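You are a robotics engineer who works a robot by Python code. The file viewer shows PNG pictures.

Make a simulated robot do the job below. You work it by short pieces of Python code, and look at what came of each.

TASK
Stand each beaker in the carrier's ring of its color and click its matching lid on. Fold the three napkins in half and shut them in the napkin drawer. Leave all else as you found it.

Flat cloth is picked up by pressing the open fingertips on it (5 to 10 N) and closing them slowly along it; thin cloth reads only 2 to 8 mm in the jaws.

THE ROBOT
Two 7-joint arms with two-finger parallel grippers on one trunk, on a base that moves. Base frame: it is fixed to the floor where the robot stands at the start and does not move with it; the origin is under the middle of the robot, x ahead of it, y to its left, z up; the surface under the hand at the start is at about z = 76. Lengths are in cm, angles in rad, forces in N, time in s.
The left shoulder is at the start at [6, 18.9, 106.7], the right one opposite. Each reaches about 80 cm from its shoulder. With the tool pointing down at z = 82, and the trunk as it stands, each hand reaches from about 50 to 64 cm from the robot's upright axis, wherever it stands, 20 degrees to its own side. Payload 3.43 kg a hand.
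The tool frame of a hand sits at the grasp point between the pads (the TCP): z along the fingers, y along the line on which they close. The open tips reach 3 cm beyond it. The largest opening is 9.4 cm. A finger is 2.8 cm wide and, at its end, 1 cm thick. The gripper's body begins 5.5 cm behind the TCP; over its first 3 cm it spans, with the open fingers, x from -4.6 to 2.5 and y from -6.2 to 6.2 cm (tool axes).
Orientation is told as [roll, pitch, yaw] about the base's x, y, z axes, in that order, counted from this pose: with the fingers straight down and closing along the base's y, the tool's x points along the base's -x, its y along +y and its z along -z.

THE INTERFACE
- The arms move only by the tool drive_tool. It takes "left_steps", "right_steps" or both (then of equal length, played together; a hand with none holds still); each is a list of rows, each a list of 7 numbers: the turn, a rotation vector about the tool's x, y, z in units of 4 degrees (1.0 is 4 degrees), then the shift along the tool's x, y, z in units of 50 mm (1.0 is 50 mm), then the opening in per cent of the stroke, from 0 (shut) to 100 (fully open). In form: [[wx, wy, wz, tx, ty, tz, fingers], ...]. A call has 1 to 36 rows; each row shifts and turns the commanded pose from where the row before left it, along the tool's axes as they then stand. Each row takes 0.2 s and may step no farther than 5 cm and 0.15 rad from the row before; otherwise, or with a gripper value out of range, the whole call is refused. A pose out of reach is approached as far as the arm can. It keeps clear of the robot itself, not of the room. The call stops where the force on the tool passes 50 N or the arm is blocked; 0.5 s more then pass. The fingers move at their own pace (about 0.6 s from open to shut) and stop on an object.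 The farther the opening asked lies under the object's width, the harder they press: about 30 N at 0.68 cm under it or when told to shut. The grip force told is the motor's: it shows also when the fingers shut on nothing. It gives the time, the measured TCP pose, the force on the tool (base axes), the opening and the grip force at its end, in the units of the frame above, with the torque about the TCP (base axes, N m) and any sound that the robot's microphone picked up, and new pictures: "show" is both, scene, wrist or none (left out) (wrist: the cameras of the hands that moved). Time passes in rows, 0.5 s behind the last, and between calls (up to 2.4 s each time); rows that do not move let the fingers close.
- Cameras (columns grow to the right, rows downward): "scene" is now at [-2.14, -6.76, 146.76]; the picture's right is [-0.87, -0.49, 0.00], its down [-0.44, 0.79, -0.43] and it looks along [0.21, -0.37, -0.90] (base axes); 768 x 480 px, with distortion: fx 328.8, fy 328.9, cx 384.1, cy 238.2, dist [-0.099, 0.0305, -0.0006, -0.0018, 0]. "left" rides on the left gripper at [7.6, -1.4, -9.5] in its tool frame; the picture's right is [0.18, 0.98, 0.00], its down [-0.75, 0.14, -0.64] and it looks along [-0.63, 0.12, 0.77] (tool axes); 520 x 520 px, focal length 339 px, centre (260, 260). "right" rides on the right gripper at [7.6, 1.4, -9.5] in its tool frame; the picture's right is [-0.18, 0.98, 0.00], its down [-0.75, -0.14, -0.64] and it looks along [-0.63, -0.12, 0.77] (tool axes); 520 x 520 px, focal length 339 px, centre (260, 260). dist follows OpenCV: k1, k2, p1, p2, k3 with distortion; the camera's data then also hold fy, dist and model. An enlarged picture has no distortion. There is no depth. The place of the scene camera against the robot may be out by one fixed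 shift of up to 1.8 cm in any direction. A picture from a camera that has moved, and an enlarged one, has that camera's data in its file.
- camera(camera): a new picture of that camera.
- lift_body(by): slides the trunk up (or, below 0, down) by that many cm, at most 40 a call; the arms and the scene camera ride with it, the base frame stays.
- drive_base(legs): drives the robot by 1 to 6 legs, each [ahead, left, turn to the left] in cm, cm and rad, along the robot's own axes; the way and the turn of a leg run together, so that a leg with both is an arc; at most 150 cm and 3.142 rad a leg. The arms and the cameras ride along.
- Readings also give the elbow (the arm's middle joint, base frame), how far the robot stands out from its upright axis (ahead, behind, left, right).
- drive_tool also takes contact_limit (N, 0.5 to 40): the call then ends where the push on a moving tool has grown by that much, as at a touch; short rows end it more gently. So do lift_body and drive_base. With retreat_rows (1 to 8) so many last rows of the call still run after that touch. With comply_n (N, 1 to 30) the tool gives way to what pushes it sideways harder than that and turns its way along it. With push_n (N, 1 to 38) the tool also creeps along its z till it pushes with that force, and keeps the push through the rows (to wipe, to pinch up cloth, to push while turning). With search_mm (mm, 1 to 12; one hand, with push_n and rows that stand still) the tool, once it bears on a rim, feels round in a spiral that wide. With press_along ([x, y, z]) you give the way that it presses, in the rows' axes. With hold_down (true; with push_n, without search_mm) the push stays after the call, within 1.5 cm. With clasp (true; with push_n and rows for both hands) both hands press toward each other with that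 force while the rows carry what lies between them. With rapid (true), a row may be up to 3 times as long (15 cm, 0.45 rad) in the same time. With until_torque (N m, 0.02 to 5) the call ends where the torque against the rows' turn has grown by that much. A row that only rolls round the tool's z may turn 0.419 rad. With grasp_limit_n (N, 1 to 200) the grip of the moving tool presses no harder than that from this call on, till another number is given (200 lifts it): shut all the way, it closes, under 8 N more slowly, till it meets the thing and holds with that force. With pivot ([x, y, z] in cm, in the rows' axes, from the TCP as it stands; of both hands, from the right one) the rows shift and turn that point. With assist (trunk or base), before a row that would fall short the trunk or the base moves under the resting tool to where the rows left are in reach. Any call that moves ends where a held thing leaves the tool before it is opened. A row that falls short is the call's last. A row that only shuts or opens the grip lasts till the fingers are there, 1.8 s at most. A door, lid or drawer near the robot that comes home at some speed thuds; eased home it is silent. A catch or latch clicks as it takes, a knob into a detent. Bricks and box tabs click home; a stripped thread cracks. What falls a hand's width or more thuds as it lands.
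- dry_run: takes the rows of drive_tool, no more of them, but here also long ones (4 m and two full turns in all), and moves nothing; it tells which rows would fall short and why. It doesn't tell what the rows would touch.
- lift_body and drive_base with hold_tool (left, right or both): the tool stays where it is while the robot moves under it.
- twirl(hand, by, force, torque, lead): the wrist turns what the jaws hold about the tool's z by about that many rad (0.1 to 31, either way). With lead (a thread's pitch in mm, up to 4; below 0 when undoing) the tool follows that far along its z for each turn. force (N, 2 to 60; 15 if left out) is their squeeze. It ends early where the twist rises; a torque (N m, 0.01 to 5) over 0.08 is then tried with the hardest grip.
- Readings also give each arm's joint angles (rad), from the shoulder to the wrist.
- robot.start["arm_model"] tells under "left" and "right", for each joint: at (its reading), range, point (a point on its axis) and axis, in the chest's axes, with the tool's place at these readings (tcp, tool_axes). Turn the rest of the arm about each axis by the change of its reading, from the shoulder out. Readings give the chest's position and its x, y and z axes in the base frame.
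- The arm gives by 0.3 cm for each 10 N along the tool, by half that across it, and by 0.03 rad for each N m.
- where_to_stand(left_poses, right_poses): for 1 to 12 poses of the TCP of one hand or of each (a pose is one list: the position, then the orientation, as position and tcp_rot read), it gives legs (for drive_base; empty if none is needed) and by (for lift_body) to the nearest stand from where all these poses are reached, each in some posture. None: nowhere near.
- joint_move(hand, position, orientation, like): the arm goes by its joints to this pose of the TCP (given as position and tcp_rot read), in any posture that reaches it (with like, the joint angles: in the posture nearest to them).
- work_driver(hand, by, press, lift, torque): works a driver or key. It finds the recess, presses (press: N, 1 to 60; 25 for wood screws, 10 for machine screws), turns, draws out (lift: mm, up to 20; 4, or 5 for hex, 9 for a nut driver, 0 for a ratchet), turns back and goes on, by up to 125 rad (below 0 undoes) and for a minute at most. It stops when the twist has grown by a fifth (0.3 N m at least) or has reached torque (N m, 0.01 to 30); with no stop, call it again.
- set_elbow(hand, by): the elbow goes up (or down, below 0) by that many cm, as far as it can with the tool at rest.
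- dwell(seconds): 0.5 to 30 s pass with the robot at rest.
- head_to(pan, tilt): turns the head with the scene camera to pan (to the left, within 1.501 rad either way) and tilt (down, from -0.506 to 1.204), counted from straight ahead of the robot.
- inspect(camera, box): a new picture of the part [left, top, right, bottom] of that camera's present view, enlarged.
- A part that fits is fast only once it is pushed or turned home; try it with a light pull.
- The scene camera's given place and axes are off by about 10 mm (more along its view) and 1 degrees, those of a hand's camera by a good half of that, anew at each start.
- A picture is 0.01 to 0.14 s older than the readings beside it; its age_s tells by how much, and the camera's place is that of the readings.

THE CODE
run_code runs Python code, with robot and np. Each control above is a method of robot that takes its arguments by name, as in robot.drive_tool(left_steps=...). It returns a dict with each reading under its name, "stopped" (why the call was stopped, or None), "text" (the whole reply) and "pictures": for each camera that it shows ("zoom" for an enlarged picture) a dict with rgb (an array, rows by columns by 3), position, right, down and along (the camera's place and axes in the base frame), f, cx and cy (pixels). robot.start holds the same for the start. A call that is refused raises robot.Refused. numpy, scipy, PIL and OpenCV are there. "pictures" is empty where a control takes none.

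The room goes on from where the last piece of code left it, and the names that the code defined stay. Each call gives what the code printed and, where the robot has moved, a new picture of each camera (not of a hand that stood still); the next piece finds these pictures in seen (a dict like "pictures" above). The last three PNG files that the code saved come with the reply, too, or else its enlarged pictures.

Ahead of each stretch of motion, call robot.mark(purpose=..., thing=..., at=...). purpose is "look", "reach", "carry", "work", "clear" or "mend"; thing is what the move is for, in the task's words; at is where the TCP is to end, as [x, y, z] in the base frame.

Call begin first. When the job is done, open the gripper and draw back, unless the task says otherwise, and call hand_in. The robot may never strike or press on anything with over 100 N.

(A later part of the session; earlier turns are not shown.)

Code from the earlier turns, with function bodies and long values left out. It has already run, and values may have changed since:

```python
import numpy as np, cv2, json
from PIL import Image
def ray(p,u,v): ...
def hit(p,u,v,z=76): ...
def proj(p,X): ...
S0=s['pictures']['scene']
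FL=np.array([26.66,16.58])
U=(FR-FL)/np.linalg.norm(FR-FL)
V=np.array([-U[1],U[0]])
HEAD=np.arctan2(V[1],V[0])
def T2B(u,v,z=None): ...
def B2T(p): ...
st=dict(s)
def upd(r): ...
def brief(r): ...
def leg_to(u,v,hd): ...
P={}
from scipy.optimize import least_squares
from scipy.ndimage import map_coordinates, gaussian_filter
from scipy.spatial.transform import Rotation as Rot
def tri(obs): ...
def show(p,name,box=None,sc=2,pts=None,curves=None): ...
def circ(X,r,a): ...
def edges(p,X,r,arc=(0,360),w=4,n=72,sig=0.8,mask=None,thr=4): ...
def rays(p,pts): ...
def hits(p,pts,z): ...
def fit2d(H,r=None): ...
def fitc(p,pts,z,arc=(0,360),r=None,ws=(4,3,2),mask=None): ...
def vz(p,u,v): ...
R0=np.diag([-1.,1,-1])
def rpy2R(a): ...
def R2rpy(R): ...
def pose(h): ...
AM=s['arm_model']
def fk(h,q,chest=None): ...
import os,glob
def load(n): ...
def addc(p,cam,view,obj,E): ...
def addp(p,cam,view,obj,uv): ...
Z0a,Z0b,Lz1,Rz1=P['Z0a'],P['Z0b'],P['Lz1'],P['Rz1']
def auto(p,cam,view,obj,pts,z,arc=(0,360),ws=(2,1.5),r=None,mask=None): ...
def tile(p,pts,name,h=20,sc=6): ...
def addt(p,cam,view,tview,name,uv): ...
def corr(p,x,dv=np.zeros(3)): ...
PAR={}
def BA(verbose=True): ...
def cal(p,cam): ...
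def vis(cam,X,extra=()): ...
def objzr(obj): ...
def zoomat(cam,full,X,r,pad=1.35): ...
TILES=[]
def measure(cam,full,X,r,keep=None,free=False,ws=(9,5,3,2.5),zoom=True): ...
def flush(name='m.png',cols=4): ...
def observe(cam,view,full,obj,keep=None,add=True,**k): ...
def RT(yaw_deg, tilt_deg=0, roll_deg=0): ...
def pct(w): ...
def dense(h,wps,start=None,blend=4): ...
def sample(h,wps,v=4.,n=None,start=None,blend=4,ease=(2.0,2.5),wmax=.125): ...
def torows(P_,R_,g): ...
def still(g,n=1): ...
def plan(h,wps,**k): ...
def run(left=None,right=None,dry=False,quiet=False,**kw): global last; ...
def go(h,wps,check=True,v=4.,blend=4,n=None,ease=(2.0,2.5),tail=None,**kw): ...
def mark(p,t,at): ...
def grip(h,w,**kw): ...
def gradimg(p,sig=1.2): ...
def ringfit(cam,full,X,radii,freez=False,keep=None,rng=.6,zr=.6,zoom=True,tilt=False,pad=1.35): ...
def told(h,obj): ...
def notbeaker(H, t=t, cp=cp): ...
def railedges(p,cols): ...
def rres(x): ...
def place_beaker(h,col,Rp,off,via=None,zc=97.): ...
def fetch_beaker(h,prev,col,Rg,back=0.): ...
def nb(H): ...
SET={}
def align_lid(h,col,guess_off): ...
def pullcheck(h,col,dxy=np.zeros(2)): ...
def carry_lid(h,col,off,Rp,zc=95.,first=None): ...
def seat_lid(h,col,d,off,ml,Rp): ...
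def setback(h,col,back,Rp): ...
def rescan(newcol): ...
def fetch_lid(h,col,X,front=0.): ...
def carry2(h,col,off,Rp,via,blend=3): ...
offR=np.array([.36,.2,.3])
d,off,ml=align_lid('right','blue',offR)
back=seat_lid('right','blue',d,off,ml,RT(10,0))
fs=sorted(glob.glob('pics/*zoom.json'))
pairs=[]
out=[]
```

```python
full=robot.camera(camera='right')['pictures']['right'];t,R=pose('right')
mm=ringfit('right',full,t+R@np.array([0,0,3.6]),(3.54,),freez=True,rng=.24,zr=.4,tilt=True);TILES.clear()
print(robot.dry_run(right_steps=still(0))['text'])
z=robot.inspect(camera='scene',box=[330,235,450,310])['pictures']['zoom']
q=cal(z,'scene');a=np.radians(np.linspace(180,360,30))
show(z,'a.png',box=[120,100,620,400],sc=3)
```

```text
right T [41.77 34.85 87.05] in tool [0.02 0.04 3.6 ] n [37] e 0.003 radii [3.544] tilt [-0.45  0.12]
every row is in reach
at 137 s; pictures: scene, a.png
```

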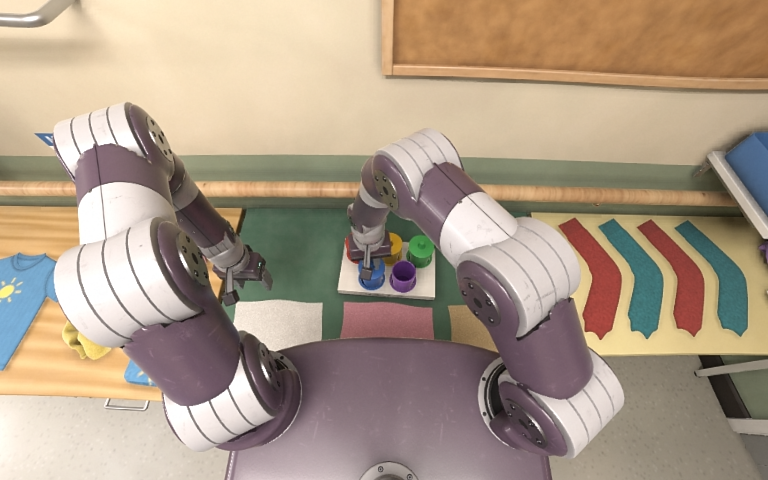

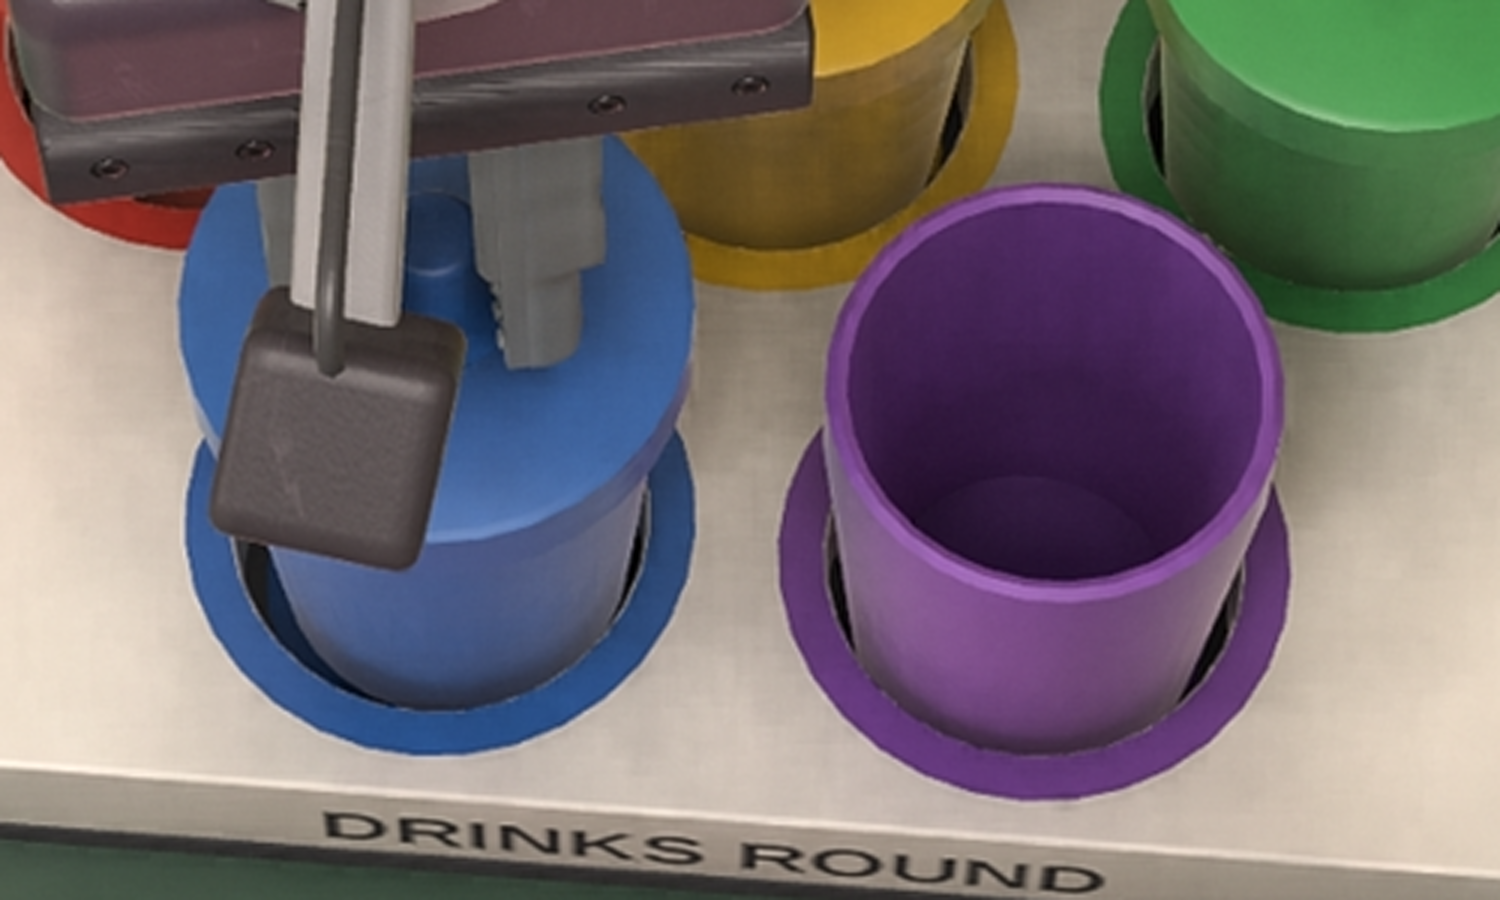

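```python
setback('right','blue',back,RT(10,0))
fetch_lid('right','purple',T2B(84.68,48.66,77.6),front=2.4)
rescan('blue');TILES.clear()
offR=np.array([.36,.16,.28])
carry2('right','purple',offR,RT(0,0),[(T2B(84,45.5,85.2),),(T2B(66,37,93.3),)],blend=[3,5])
try: d,off,ml=align_lid('right','purple',offR)
finally: flush(cols=3)
```

```text
{'stopped': "stopped in row 5 (right hand): the force on the tool changed by as much as was asked; the commanded pose now lies on the row's line, as far along as the tool got", 'clock': 138.9, "right joints allow a turn about the tool's z of": [2.443, -3.316], 'stops so far': '1, the hardest at 50 N', 'stopped in row 5 (right hand)': "the force on the tool changed by as much as was asked; the commanded pose now lies on the row's line, as far along as the tool got"}
set back z 0.010000000000005116
right n 15 T [84.64 46.13 85.02] rot [0.0, -0.005, -0.004] F [-0.5, -0.3, -0.3] w 3.55 gf 0.1
    {'stopped': None, 'clock': 143.6, "right joints allow a turn about the tool's z of": [3.316, -2.618], 'stops so far': '1, the hardest at 50 N'}
right T [84.69 48.6  77.64] in tool [-2.43 -0.04  7.39] n [36] e 0.004 radii [3.541] 
right n 5 T [84.72 48.64 81.32] rot [0.002, -0.002, -0.003] F [-0.3, -0.1, -0.3] w 3.25 gf 0.1
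    {'stopped': None, 'clock': 145.1, "right joints allow a turn about the tool's z of": [3.316, -2.618], 'stops so far': '1, the hardest at 50 N'}
right n 1 T [84.71 48.66 81.28] rot [0.0, 0.002, -0.001] F [-0.1, -0.2, 0.4] w 1.45 gf 18.0
    {'stopped': None, 'clock': 146.6, "right joints allow a turn about the tool's z of": [3.316, -2.618], 'stops so far': '1, the hardest at 50 N'}
scene T [38.01 42.59 85.77]  n [65] e 0.008 radii [3.547] 
   red [-0.01 -0.01  0.4 ]
scene T [46.7  42.29 85.77]  n [72] e 0.007 radii [3.547] 
   yellow [-0.01 -0.01  0.4 ]
scene T [55.54 41.76 85.77]  n [70] e 0.006 radii [3.546] 
   green [-0.01 -0.    0.4 ]
scene T [42.12 34.6  85.77]  n [72] e 0.005 radii [3.544] 
   blue [-0.09  0.01  0.4 ]
scene T [50.76 34.25 85.37]  n [61, 72] e 0.009 radii [3.183, 2.887] 
   purple [-0.   -0.01  0.  ]
right n 14 T [50.5  34.48 92.44] rot [-0.003, -0.004, 0.0] F [-0.5, -0.4, -0.2] w 1.45 gf 18.6
    {'stopped': None, 'clock': 150.4, "right joints allow a turn about the tool's z of": [2.443, -3.316], 'stops so far': '1, the hardest at 50 N'}
right T [50.5  34.48 88.8 ] in tool [0.02 0.01 3.64] n [37] e 0.004 radii [3.541] tilt [-0.17  0.1 ]
right T [46.36 42.56 86.05] in tool [-8.06  4.15  6.41] n [21] e 0.003 radii [3.541] 
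    yellow offset [0.39 0.19 0.28]
green no fit need at least one array to concatenate
right T [41.79 34.88 86.05] in tool [-0.37  8.72  6.37] n [60] e 0.004 radii [3.542] 
    blue offset [0.39 0.17 0.28]
right T [50.42 34.53 85.65] in tool [-0.02  0.1   6.79] n [6, 0] e 0.006 radii [3.189] 
    purple offset [0.4  0.19 0.28]
off [0.39 0.17 0.28] lid->rim [ 0.07  0.03 -3.15]
at 150 s; pictures: scene, right, m.png
```

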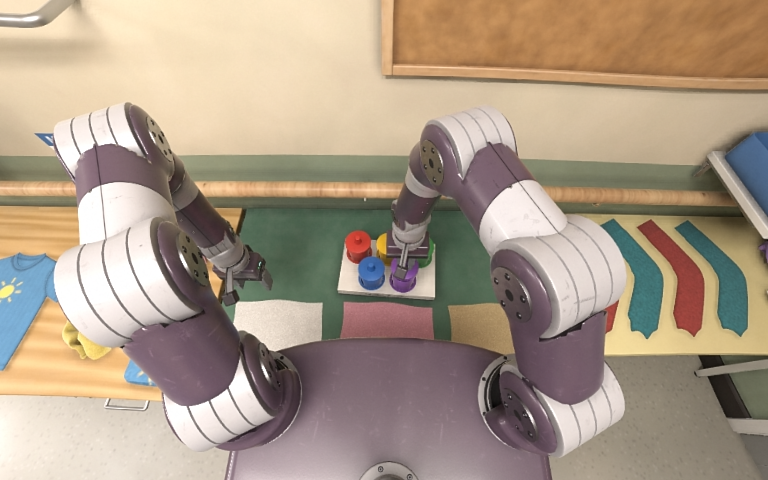

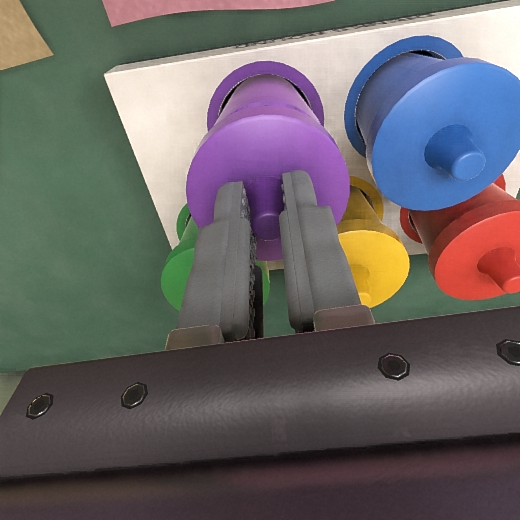

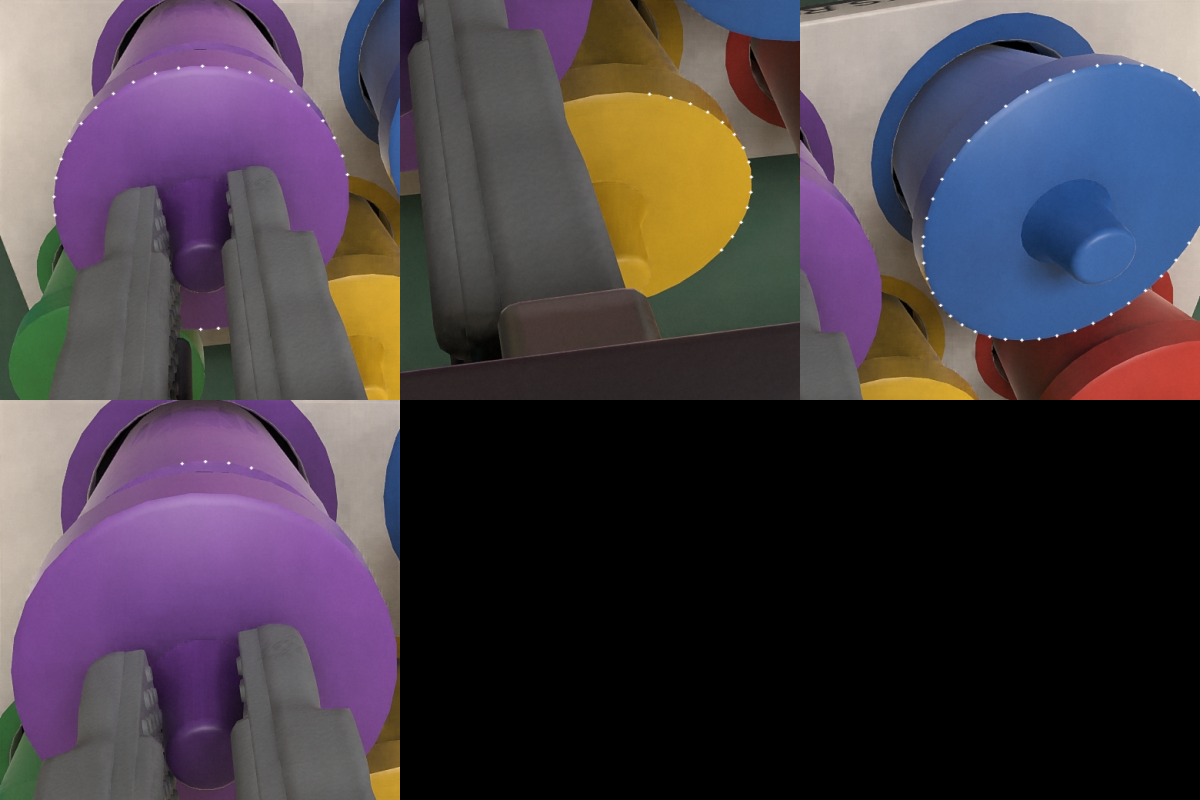

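```python
back=seat_lid('right','purple',d,off,ml,RT(0,0));TILES.clear()
ab=np.array(Image.open('pull.png'));A=ab[30:260,90:450];B=ab[30:260,610:970]
g=lambda x:np.clip(gaussian_filter(x.astype(float).sum(2)/3,.8)*2,0,255)
Image.fromarray(cv2.resize(np.dstack([g(A),g(B),g(B)]).astype(np.uint8),None,fx=2,fy=2,interpolation=cv2.INTER_CUBIC)).save('pull.png')
z=robot.inspect(camera='scene',box=[330,235,450,310])['pictures']['zoom'];show(z,'a.png',box=[120,100,620,400],sc=2)
```

```text
{'stopped': "stopped in row 7 (right hand): the force on the tool changed by as much as was asked; the commanded pose now lies on the row's line, as far along as the tool got", 'clock': 153.5, "right joints allow a turn about the tool's z of": [2.443, -3.316], 'stops so far': '1, the hardest at 50 N', 'stopped in row 7 (right hand)': "the force on the tool changed by as much as was asked; the commanded pose now lies on the row's line, as far along as the tool got"}
right T [50.45 34.52 86.11] in tool [0.01 0.02 3.64] n [37] e 0.004 radii [3.54] tilt [-0.23 -0.21]
touch: lid - rim [-0.01 -0.01  0.46] F [-0.7, -0.1, -0.1]
right n 13 T [50.41 34.67 89.57] rot [0.002, -0.002, 0.0] F [0.5, -0.2, 2.5] w 1.45 gf 18.9
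    {'stopped': "stopped in row 10 (right hand): the force on the tool changed by as much as was asked; the commanded pose now lies on the row's line, as far along as the tool got", 'clock': 155.9, "right joints allow a turn about the tool's z of": [2.443, -3.316], 'heard': 'snap', 'stops so far': '1, the hardest at 50 N', 'stopped in row 10 (right hand)': "the force on the tool changed by as much as was asked; the commanded pose now lies on the row's line, as far along as the tool got"}
right T [50.39 34.67 85.98] in tool [0.02 0.02 3.59] n [37] e 0.004 radii [3.54] tilt [-0.34 -0.25]
pressed: lid - rim [ 0.14 -0.02  0.33] heard snap
right n 3 T [50.52 34.37 90.55] rot [0.002, -0.002, 0.0] F [-0.5, -0.2, -0.7] w 1.45 gf 18.3
    {'stopped': None, 'clock': 156.8, "right joints allow a turn about the tool's z of": [2.443, -3.316], 'stops so far': '1, the hardest at 50 N'}
at 157 s; pictures: scene, right, pull.png, a.png
```

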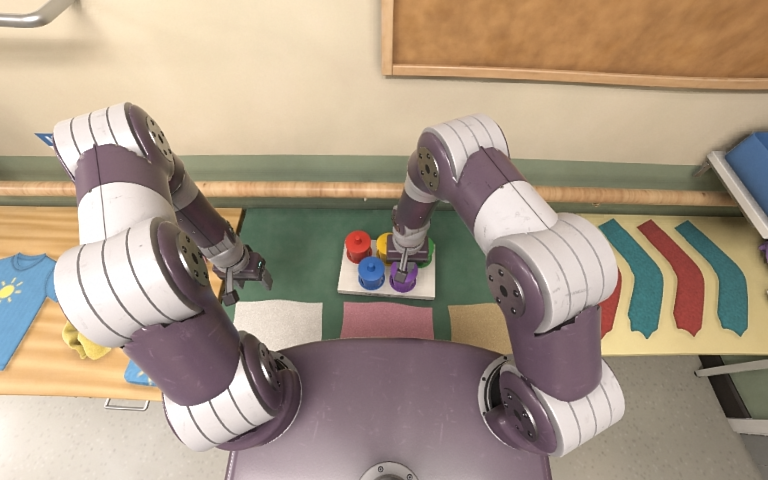

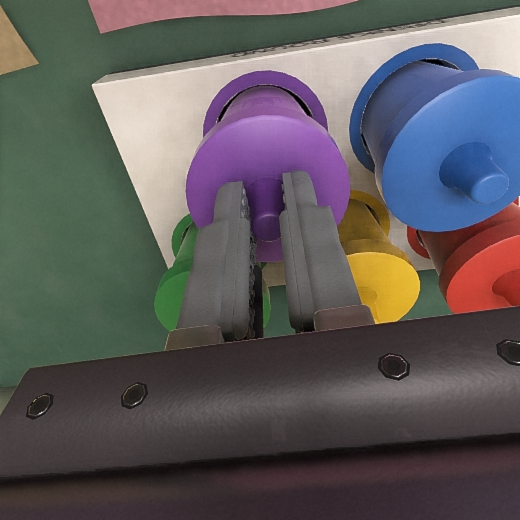

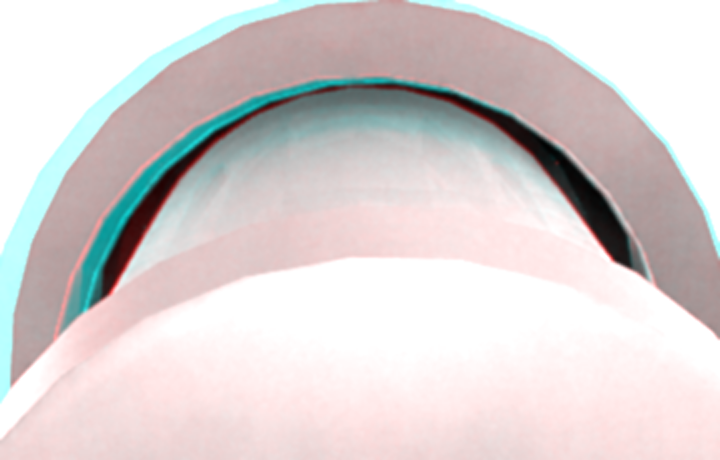

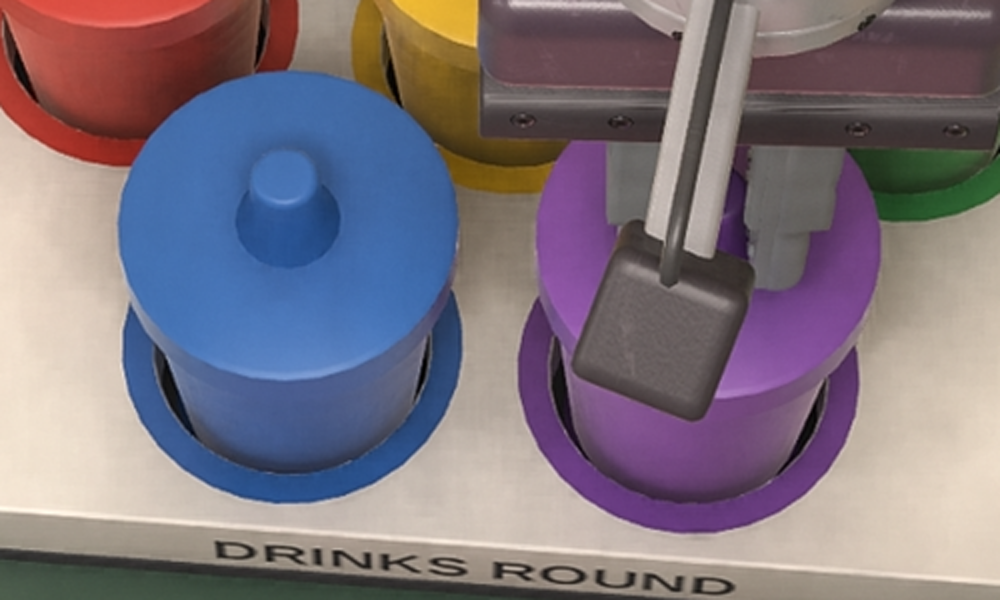

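```python
setback('right','purple',back,RT(0,0))
p=pose('right')[0];mark('clear','purple lid',T2B(78,27,93))
go('right',[(np.r_[p[:2],94],),(T2B(78,27,93),RT(0,0),pct(6))],blend=3,v=3.8)
P['Zdone']=robot.inspect(camera='scene',box=[325,215,453,305])['pictures']['zoom']
mark('reach','napkins',T2B(78,-6,93))
r=brief(robot.drive_base(legs=[[-33,0,0]]));print(B2T(r['robot x, y, heading'][:2]),r['robot x, y, heading'],r['stands out'])
P['S3']=r['pictures']['scene']
Image.fromarray(P['Zdone']['rgb']).save('a.png')
```

```text
{'stopped': "stopped in row 5 (right hand): the force on the tool changed by as much as was asked; the commanded pose now lies on the row's line, as far along as the tool got", 'clock': 158.4, "right joints allow a turn about the tool's z of": [2.443, -3.316], 'stops so far': '1, the hardest at 50 N', 'stopped in row 5 (right hand)': "the force on the tool changed by as much as was asked; the commanded pose now lies on the row's line, as far along as the tool got"}
set back z 0.010000000000005116
right n 10 T [78.07 26.96 93.11] rot [-0.006, 0.0, -0.002] F [-0.3, 0.0, -0.2] w 6.02 gf 0.1
    {'stopped': None, 'clock': 161.6, "right joints allow a turn about the tool's z of": [3.316, -5.411], 'stops so far': '1, the hardest at 50 N'}
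stopped: None | t 164.3
left T [14.45 -5.72 92.84] rot [-0.003, -0.003, -0.447] F [0.0, 0.5, -0.2] w 5.97 gf 0.1
right T [78.59 -5.56 93.11] rot [-0.006, 0.0, -0.452] F [-0.3, -0.2, -0.1] w 6.02 gf 0.0
[ 48.   -38.06] [-28.5, -10.06, -0.438] [38.0, 25.0, 38.0, 36.0]
at 164 s; pictures: scene, right, left, a.png
```

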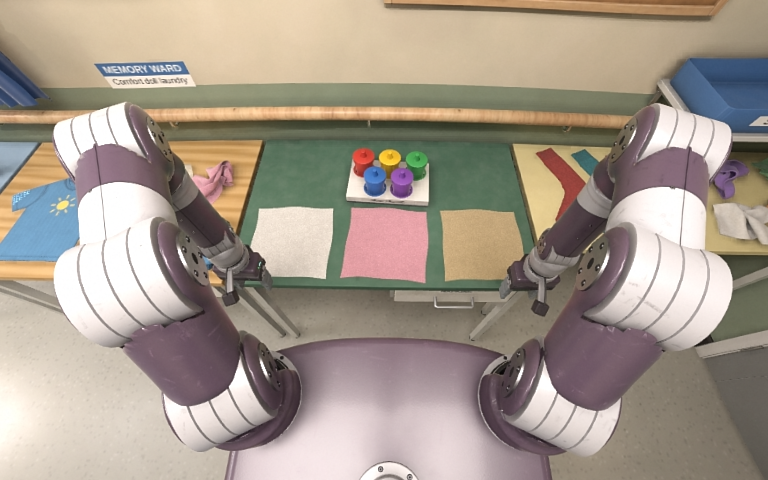

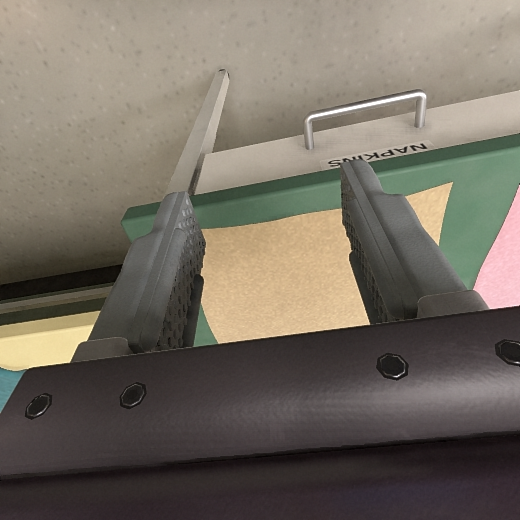

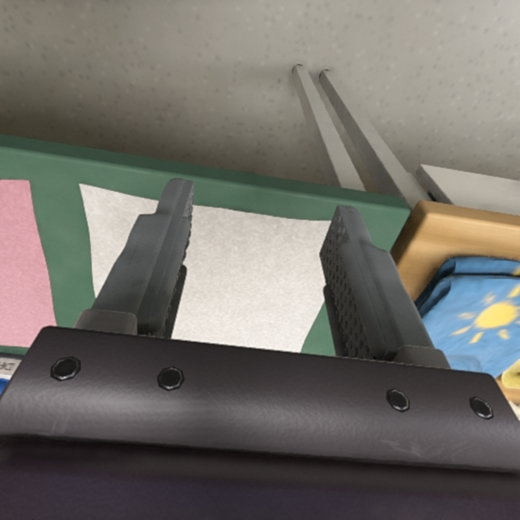

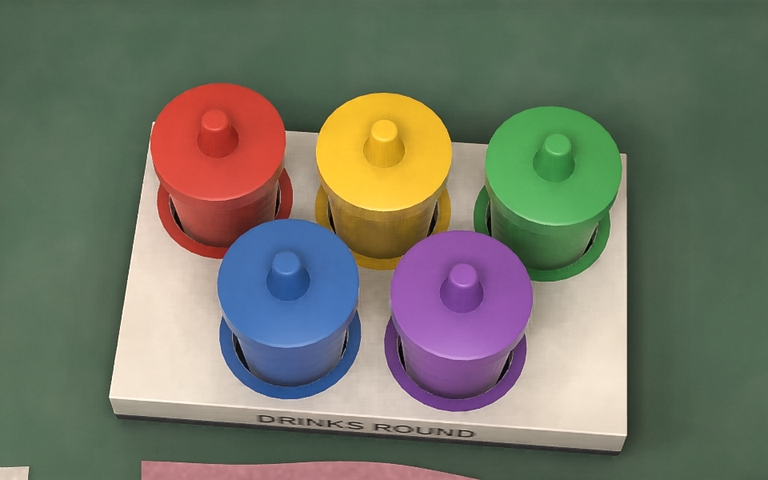

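```python
P['R30']=seen['right'];P['L30']=seen['left']
P['Zn']=robot.inspect(camera='scene',box=[240,180,540,330])['pictures']['zoom']
P['Zd']=robot.inspect(camera='scene',box=[385,250,525,340])['pictures']['zoom']
P['Rd']=robot.inspect(camera='right',box=[270,40,470,240])['pictures']['zoom']
```

```text
at 164 s; pictures: 310_zoom.png, 311_zoom.png, 312_zoom.png
```

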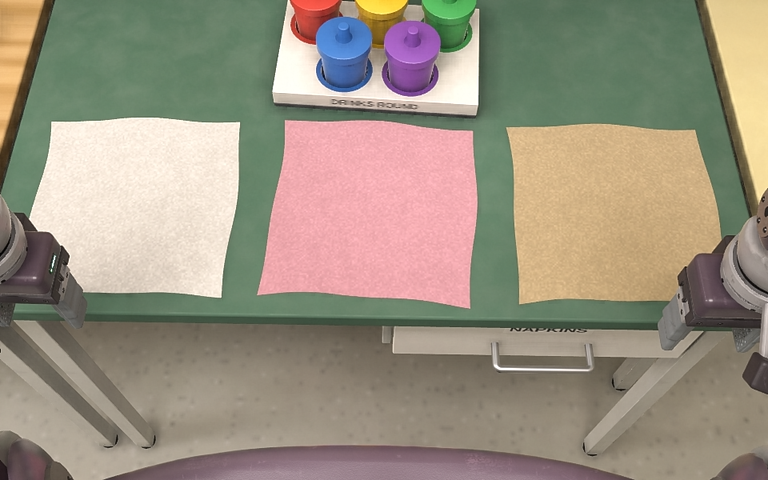

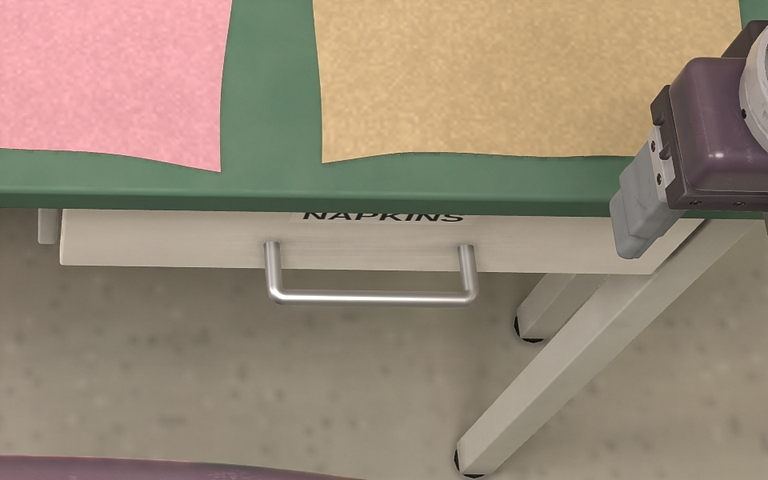

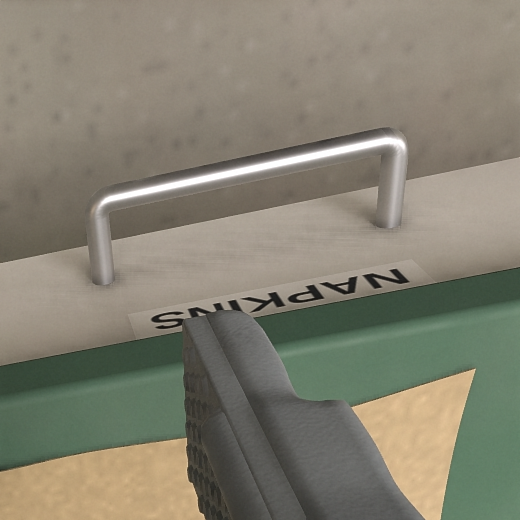

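```python
OFF={'left':np.array([.13,.48,-.15]),'right':np.array([.25,.15,.25])}   # told - world
def calw(p,cam): return corr(p,PAR['cam_'+cam],-OFF[cam] if cam in OFF else np.zeros(3))
Zd,Rd,Z0=calw(P['Zd'],'scene'),calw(P['Rd'],'right'),calw(Z0b,'scene')
for n,o in dict(hL=[(Zd,274,296),(Rd,396,139),(Z0,350,428)],hR=[(Zd,470,298),(Rd,99,200),(Z0,414,383)],fL=[(Zd,271,244),(Rd,389,223),(Z0,336,414)],fR=[(Zd,465,247),(Rd,102,279),(Z0,402,368)],
   botR=[(Zd,652,273),(calw(P['R30'],'right'),205,153)],tanFL=[(Zd,322,163),(Rd,476,369),(Z0,355,367)]).items():
    X,e=tri(o);print(n,B2T(X),np.round(e,2))
def hitv(p,u,v,vv):
    o,d=ray(p,u,v);t=(vv-B2T(o)[1])/(d[:2]@V);return B2T(o+t*d)
for vv in(2.5,3,3.5):print(vv,hitv(Zd,61,265,vv),hitv(Zd,652,273,vv))
print('edge top',B2T(hit(Zd,100,192,76.1)),B2T(hit(Zd,580,200,76.1)),'edge bottom',hitv(Zd,100,209,0),hitv(Zd,580,216,0.8))
Zn=calw(P['Zn'],'scene')
def outline(p,seed,z=76.25,tol=28):
    im=cv2.GaussianBlur(p['rgb'],(0,0),1.).astype(int);m=((im[:,:,0]-im[:,:,1]>-12)&(im[:,:,0]>125)).astype(np.uint8)
    n,lab=cv2.connectedComponents(cv2.morphologyEx(m,cv2.MORPH_OPEN,np.ones((3,3),np.uint8)));c=max(cv2.findContours((lab==lab[seed[1],seed[0]]).astype(np.uint8),cv2.RETR_EXTERNAL,cv2.CHAIN_APPROX_NONE)[0],key=len)[:,0]
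    return np.array([B2T(x)[:2] for x in hits(p,c,z)])
NC={'white':[(52,122),(240,122),(221,297),None],'pink':[(285,120),(473,131),(470,308),(257,294)],'tan':[(506,127),(695,130),None,(519,304)]}
for k,v in NC.items(): print(k,[None if c is None else B2T(hit(Zn,*c,76.25))[:2] for c in v])
print('white FL',B2T(hit(calw(S0,'scene'),212,400,76.25)),'tan FR',B2T(hit(Z0,500,271,76.25)))
def topview(p,u0,u1,v0,v1,z=76.25,sc=12,grid=5):
    uu,vv=np.meshgrid(np.arange(u0,u1,1/sc),np.arange(v1,v0,-1/sc))
    X=np.stack([FL[0]+uu*U[0]+vv*V[0],FL[1]+uu*U[1]+vv*V[1],np.full_like(uu,z)],-1).reshape(-1,3)
    q=proj(p,X).reshape(uu.shape+(2,)).astype(np.float32)
    im=cv2.remap(p['rgb'],q[...,0],q[...,1],cv2.INTER_CUBIC)
    if grid:
        for u in np.arange(np.ceil(u0/grid)*grid,u1,grid):
            for v in np.arange(np.ceil(v0/grid)*grid,v1,grid): cv2.drawMarker(im,(int((u-u0)*sc),int((v1-v)*sc)),(0,0,255),cv2.MARKER_CROSS,5,1)
            cv2.putText(im,'%d'%u,(int((u-u0)*sc)-8,12),0,.4,(255,255,0),1)
        for v in np.arange(np.ceil(v0/grid)*grid,v1,grid): cv2.putText(im,'%d'%v,(1,int((v1-v)*sc)+4),0,.4,(255,255,0),1)
    return im
Image.fromarray(topview(Zn,-3,97,-4,34,sc=14)).save('a.png')
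```

```text
hL [62.76 -0.65 64.38] [0.2  0.12 0.27]
hR [74.65 -0.38 64.2 ] [0.06 0.18 0.21]
fL [62.62  2.46 64.41] [0.14 0.13 0.22]
fR [74.72  2.67 64.44] [0.2  0.12 0.17]
botR [88.    3.38 58.94] [0.11 0.11]
tanFL [63.98  3.18 76.06] [0.14 0.06 0.17]
2.5 [49.65  2.5  59.56] [86.97  2.5  61.68]
3 [49.68  3.   58.16] [87.5   3.   60.31]
3.5 [49.72  3.5  56.75] [88.03  3.5  58.93]
edge top [51.35  0.92 76.1 ] [78.06  1.37 76.1 ] edge bottom [51.37 -0.   75.89] [78.26  0.8  75.15]
white [array([ 3.57, 26.91]), array([28.43, 27.79]), array([29.01,  2.73]), None]
pink [array([34.35, 28.33]), array([59.24, 27.43]), array([58.09,  2.35]), array([33.18,  3.25])]
tan [array([63.62, 28.23]), array([88.54, 28.63]), None, array([63.81,  3.05])]
white FL [ 4.38  2.16 76.25] tan FR [88.73  3.53 76.25]
at 164 s; pictures: a.png
```

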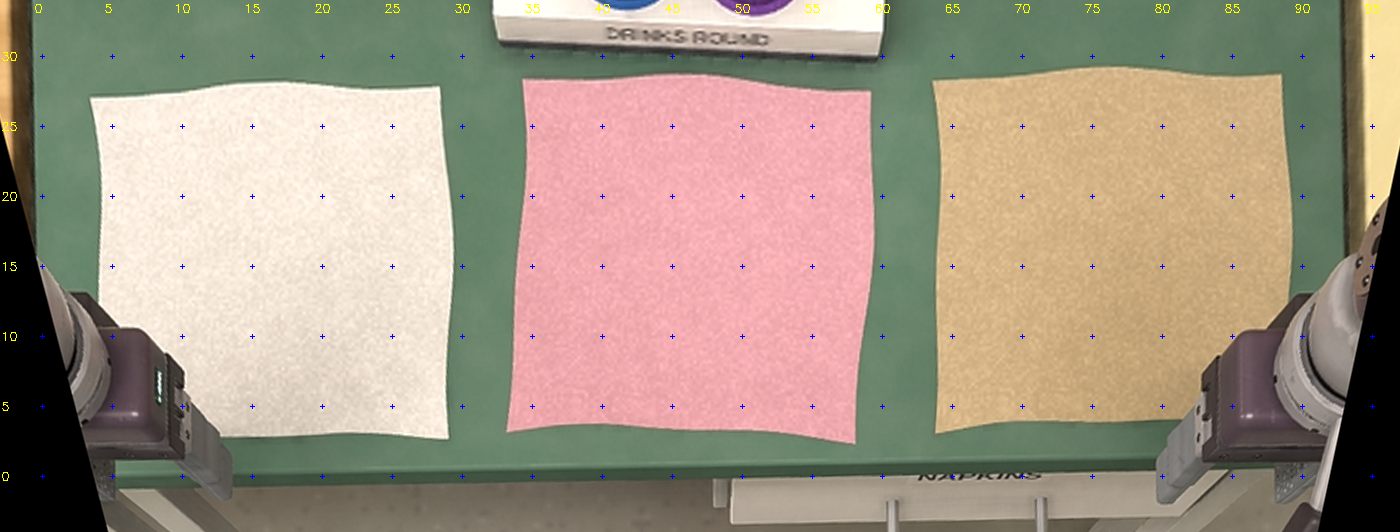

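```python
def chest_at(u,v,z,hd=None):
    hd=HEAD+.016 if hd is None else hd
    return np.r_[T2B(u,v),z],Rot.from_euler('z',hd).as_matrix()
def ik(h,p,R,ch,q0):
    lo,hi=np.array(AM[h]['range']).T
    def f(q):
        pts,Rt=fk(h,q,ch);return np.r_[pts[-1]-p,30*Rot.from_matrix(Rt@R.T).as_rotvec(),.05*(q-q0)]
    o=least_squares(f,np.clip(q0,lo+.03,hi-.03),bounds=(lo+.02,hi-.02),max_nfev=60)
    return o.x,np.linalg.norm(o.fun[:6])
SL=np.arctan(.018)  # table against my frame
def RH(tilt,side=90,yaw=0):
    # fingers ahead by tilt, closing in the upright plane; side=+90: camera to the right
    return Rot.from_euler('z',HEAD+SL+np.radians(yaw)).as_matrix()@Rot.from_euler('y',-np.radians(tilt)).as_matrix()@Rot.from_euler('z',np.radians(side)).as_matrix()@R0
print(RH(60)[:,0]@np.r_[U,0],st['right_joint angles'],st['left_joint angles'])
for (ur,vr,zc) in[(26,-39,124.8),(26,-39,116)]:
  ch=chest_at(ur,vr,zc);print('stand',ur,vr,zc)
  for side in(90,-90):
    q=np.array([.9,1.6,.5,1.2,-1.2,-.9,0.])
    for dv in(0,-10,-20,-30,-35):
        R=RH(58,side);p=T2B(68.7,-.5+dv,64.3)-1.3*R[:,2];q,e=ik('right',p,R,ch,q);print(side,dv,q,round(e,2))
  for h,u,y in(('left',6,-90),('right',27,90)):
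    q,e=ik(h,T2B(u,15,79.2),RT(y),ch,np.array([0,1,.4,1.2,0,.5,0.]));print(h,q,round(e,2))
```

```text
0.9998380393553743 [0.445, 0.562, 0.667, 1.894, -0.271, 0.016, -0.159] [0.487, 0.548, 0.723, 1.794, 0.079, 0.075, -0.578]
stand 26 -39 124.8
90 0 [ 1.07  2.11  0.39  0.49 -1.17 -0.95 -1.4 ] 0.0
90 -10 [ 1.43  2.04  0.49  0.6  -1.45 -1.01 -1.54] 0.0
90 -20 [ 1.84  2.05  0.44  0.62 -1.86 -1.02 -1.54] 0.0
90 -30 [ 2.17  2.16  0.27  0.54 -2.26 -1.12 -1.41] 0.0
90 -35 [ 2.23  2.28  0.1   0.43 -2.39 -1.22 -1.29] 2.08
-90 0 [ 1.07  2.19  0.1   0.77 -1.12 -0.98  1.65] 0.0
-90 -10 [ 1.43  2.14  0.17  0.89 -1.4  -1.02  1.5 ] 0.0
-90 -20 [ 1.84  2.16  0.14  0.89 -1.81 -1.    1.52] 0.0
-90 -30 [ 2.18  2.24  0.02  0.76 -2.23 -1.08  1.68] 0.0
-90 -35 [ 2.23  2.34 -0.08  0.6  -2.38 -1.19  1.82] 2.09
left [ 0.    1.47  0.26  0.85 -0.    0.57 -1.59] 0.0
right [-0.34  1.61  0.14  0.7   0.    0.7  -1.22] 0.0
stand 26 -39 116
90 0 [ 1.07  1.57  0.73  0.87 -1.06 -1.03 -1.6 ] 0.0
90 -10 [ 1.43  1.54  0.79  0.95 -1.35 -1.04 -1.73] 0.0
90 -20 [ 1.84  1.56  0.74  0.98 -1.75 -0.98 -1.73] 0.0
90 -30 [ 2.17  1.61  0.62  0.93 -2.17 -1.   -1.59] 0.0
90 -35 [ 2.23  1.68  0.45  0.95 -2.29 -1.03 -1.5 ] 2.07
-90 0 [ 1.07  1.72  0.34  1.21 -1.01 -1.08  1.44] 0.0
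-90 -10 [ 1.43  1.71  0.39  1.28 -1.29 -1.06  1.3 ] 0.0
-90 -20 [ 1.84  1.72  0.36  1.29 -1.69 -0.97  1.3 ] 0.0
-90 -30 [ 2.17  1.76  0.26  1.22 -2.12 -0.96  1.47] 0.0
-90 -35 [ 2.23  1.82  0.12  1.2  -2.27 -1.    1.59] 2.08
left [ 0.    1.15  0.34  1.07 -0.    0.59 -1.59] 0.0
right [-0.34  1.26  0.26  0.94  0.    0.69 -1.22] 0.0
at 164 s; pictures: none, as the robot has not moved
```

```python
mark('reach','napkin drawer',T2B(53.6,-9,84))
L=leg_to(23,-41.5,st['robot x, y, heading'][2]);print(L)
r=brief(robot.drive_base(legs=[L]));print(B2T(r['robot x, y, heading'][:2]),r['robot x, y, heading'])
r=brief(robot.lift_body(by=-9));print(r['chest position'])
HB=T2B(68.7,-.5,64.3)+OFF['right'];Rh=RH(68)
pre=HB-6.5*Rh[:,2]
p=pose('right')[0]
rows=plan('right',[(T2B(64,-11,75),RH(35,50),pct(5)),(pre,Rh,pct(3.6))],v=3,blend=5)
run(right=rows,dry=True)
```

```text
[-3.128034928160215, 25.036964582251436, 0.0]
stopped: None | t 166.8
left T [-11.29  -9.19  92.83] rot [-0.003, -0.003, -0.447] F [0.2, -0.3, -0.2] w 5.97 gf 0.0
right T [52.83 -9.01 93.11] rot [-0.006, 0.0, -0.452] F [-0.6, -0.4, 0.0] w 6.02 gf 0.1
[ 21.85 -41.52] [-20.23, 14.98, -0.433]
stopped: None | t 168.4
left T [-11.32  -9.25  83.82] rot [-0.003, -0.003, -0.448] F [0.0, 0.0, 0.1] w 5.97 gf 0.0
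right T [52.83 -9.05 84.16] rot [-0.007, 0.0, -0.452] F [-0.5, -0.2, -0.1] w 6.02 gf 0.0
[-20.12, 14.73, 116.34]
dry: every row is in reach {'right_steps': 18}
at 168 s; pictures: scene, right, left
```

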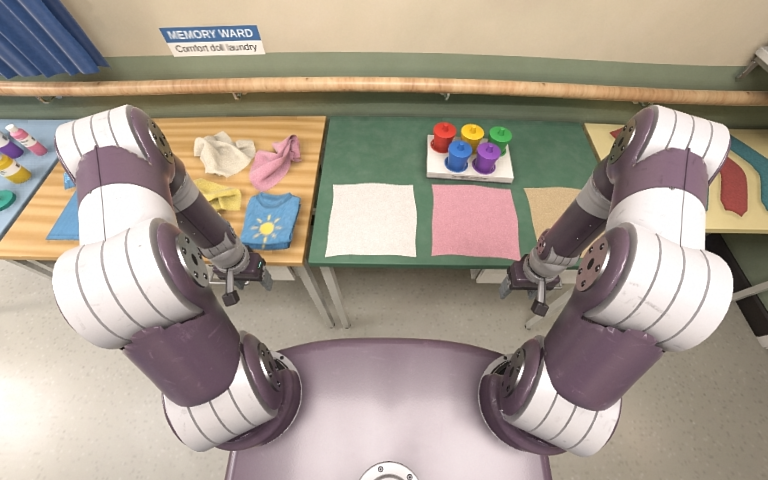

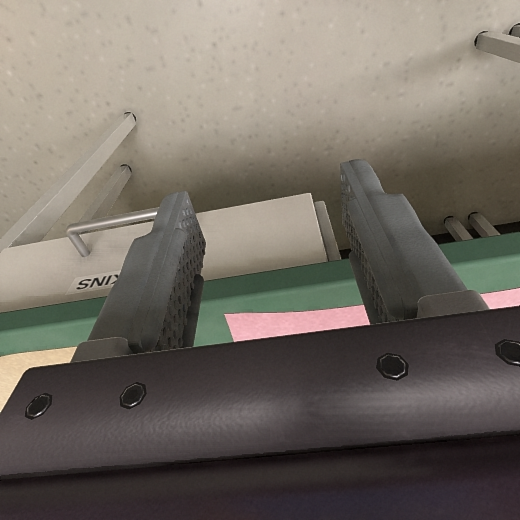

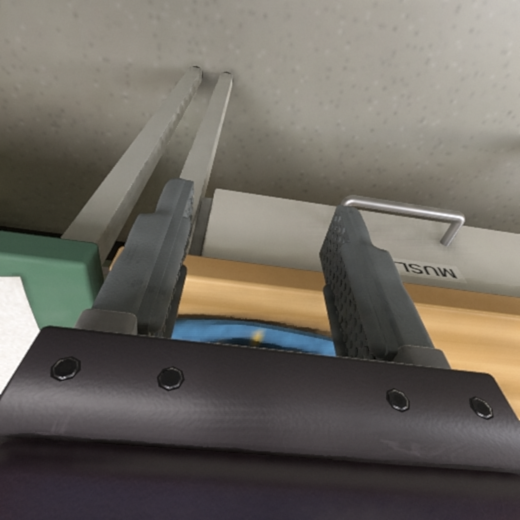

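```python
P['R31']=seen['right'];P['S4']=seen['scene']
P['Rd2']=robot.inspect(camera='right',box=[40,170,180,310])['pictures']['zoom']
P['Zn2']=robot.inspect(camera='scene',box=[305,150,545,290])['pictures']['zoom']
Zn2=calw(P['Zn2'],'scene')
for c in('blue','purple'):
    mm=ringfit('scene',P['S4'],SET[c]+[0,0,.4],(3.54,),rng=1.2);print(c,B2T(mm['X'])-B2T(SET[c]))
TILES.clear()
Image.fromarray(topview(Zn2,-3,66,-4,34,sc=16)).save('a.png')
Image.fromarray(P['Rd2']['rgb']).save('b.png')
```

```text
scene T [42.   34.61 85.77]  n [70] e 0.014 radii [3.554] 
blue [-0.12  0.01  0.4 ]
scene T [50.66 34.26 85.77]  n [71] e 0.010 radii [3.55] 
purple [-0.1   0.01  0.4 ]
at 168 s; pictures: a.png, b.png
```

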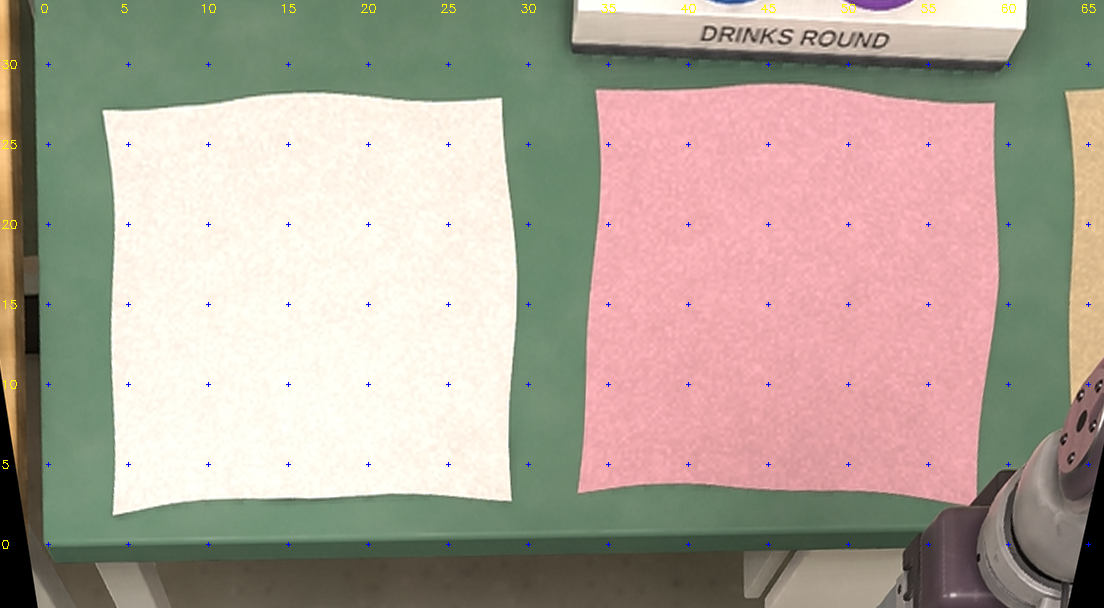

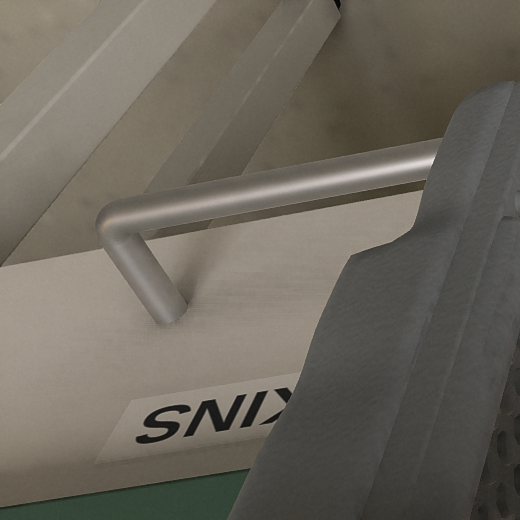

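```python
a,b=cal(P['Rd'],'right'),cal(P['Rd2'],'right')
hR,e=tri([(a,99,200),(b,116,222)]);print(B2T(hR),e)
fR,e=tri([(a,102,279),(b,171,308)]);print(B2T(fR),e)
bl,e=tri([(cal(P['R31'],'right'),311,193),(corr(P['Zd'],PAR['cam_scene'],OFF['right']),61,265)]);print('front bottom left',B2T(bl),e)
Us=np.r_[U*np.cos(SL)+V*np.sin(SL),0];Vs=np.r_[V*np.cos(SL)-U*np.sin(SL),0]
HB=hR-6.0*Us;print(B2T(HB))
pre=HB-6.5*Rh[:,2]
mark('reach','napkin drawer',HB-1.7*Rh[:,2])
go('right',[(T2B(64,-11,75),RH(35,50),pct(5)),(pre,Rh,pct(3.6))],v=3,blend=5)
print(st['right_joint angles'])
```

```text
[74.39 -0.42 64.81] [np.float64(0.0979076817848228), np.float64(0.09790768178482476)]
[74.59  2.91 64.64] [np.float64(0.004052939870155663), np.float64(0.004052939870156836)]
front bottom left [49.46  2.41 60.62] [np.float64(0.0783170106698682), np.float64(0.07831701066986764)]
[68.39 -0.53 64.81]
right n 18 T [68.33 -6.55 67.18] rot [-1.187, -0.002, 1.588] F [-0.4, -0.1, -0.1] w 3.72 gf 0.0
    {'stopped': None, 'clock': 173.2, "right joints allow a turn about the tool's z of": [4.538, -1.745], 'stops so far': '1, the hardest at 50 N'}
[1.257, 1.543, 1.056, 0.363, -1.335, -1.14, -1.381]
at 173 s; pictures: scene, right
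```

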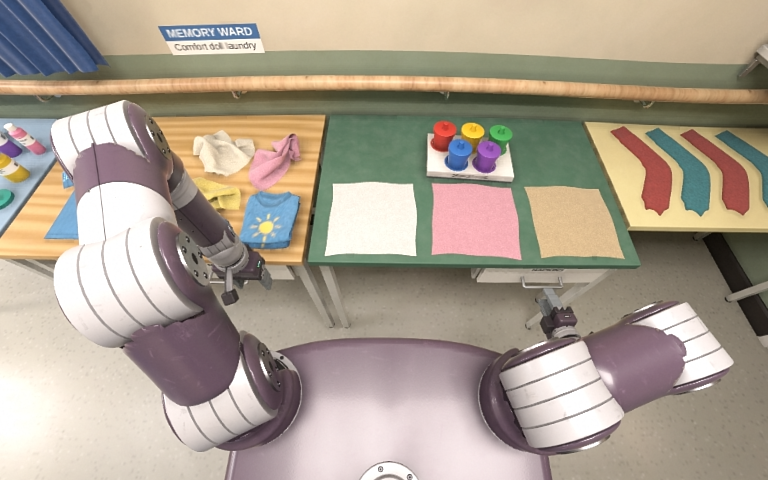

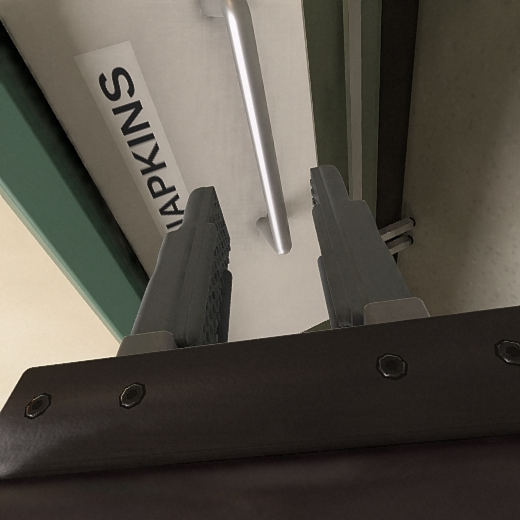

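```python
P['R32']=seen['right'];c=cal(P['R32'],'right')
hL,e=tri([(a,396,139),(c,283.5,245)]);print(B2T(hL),e)
fL,e=tri([(a,389,223),(c,264,225)]);print(B2T(fL),e)
t,R=pose('right');print(R.T@(HB-t),R.T@(hL-t))
show(P['R32'],'a.png',box=[150,0,400,300],sc=3,pts=proj(c,[HB+k*Us for k in np.arange(-6,6.1,1)]))
Zt=calw(robot.inspect(camera='scene',box=[500,160,660,290])['pictures']['zoom'],'scene')
Image.fromarray(topview(Zt,58,97,-4,34,sc=16)).save('b.png')
```

```text
[62.6  -0.32 64.22] [np.float64(0.27378536017724264), np.float64(0.27378536017723537)]
[62.37  2.97 64.22] [np.float64(0.11410928080104343), np.float64(0.11410928080104796)]
[ 0.18 -0.06  6.47] [-5.6   0.38  6.98]
at 173 s; pictures: a.png, b.png
```

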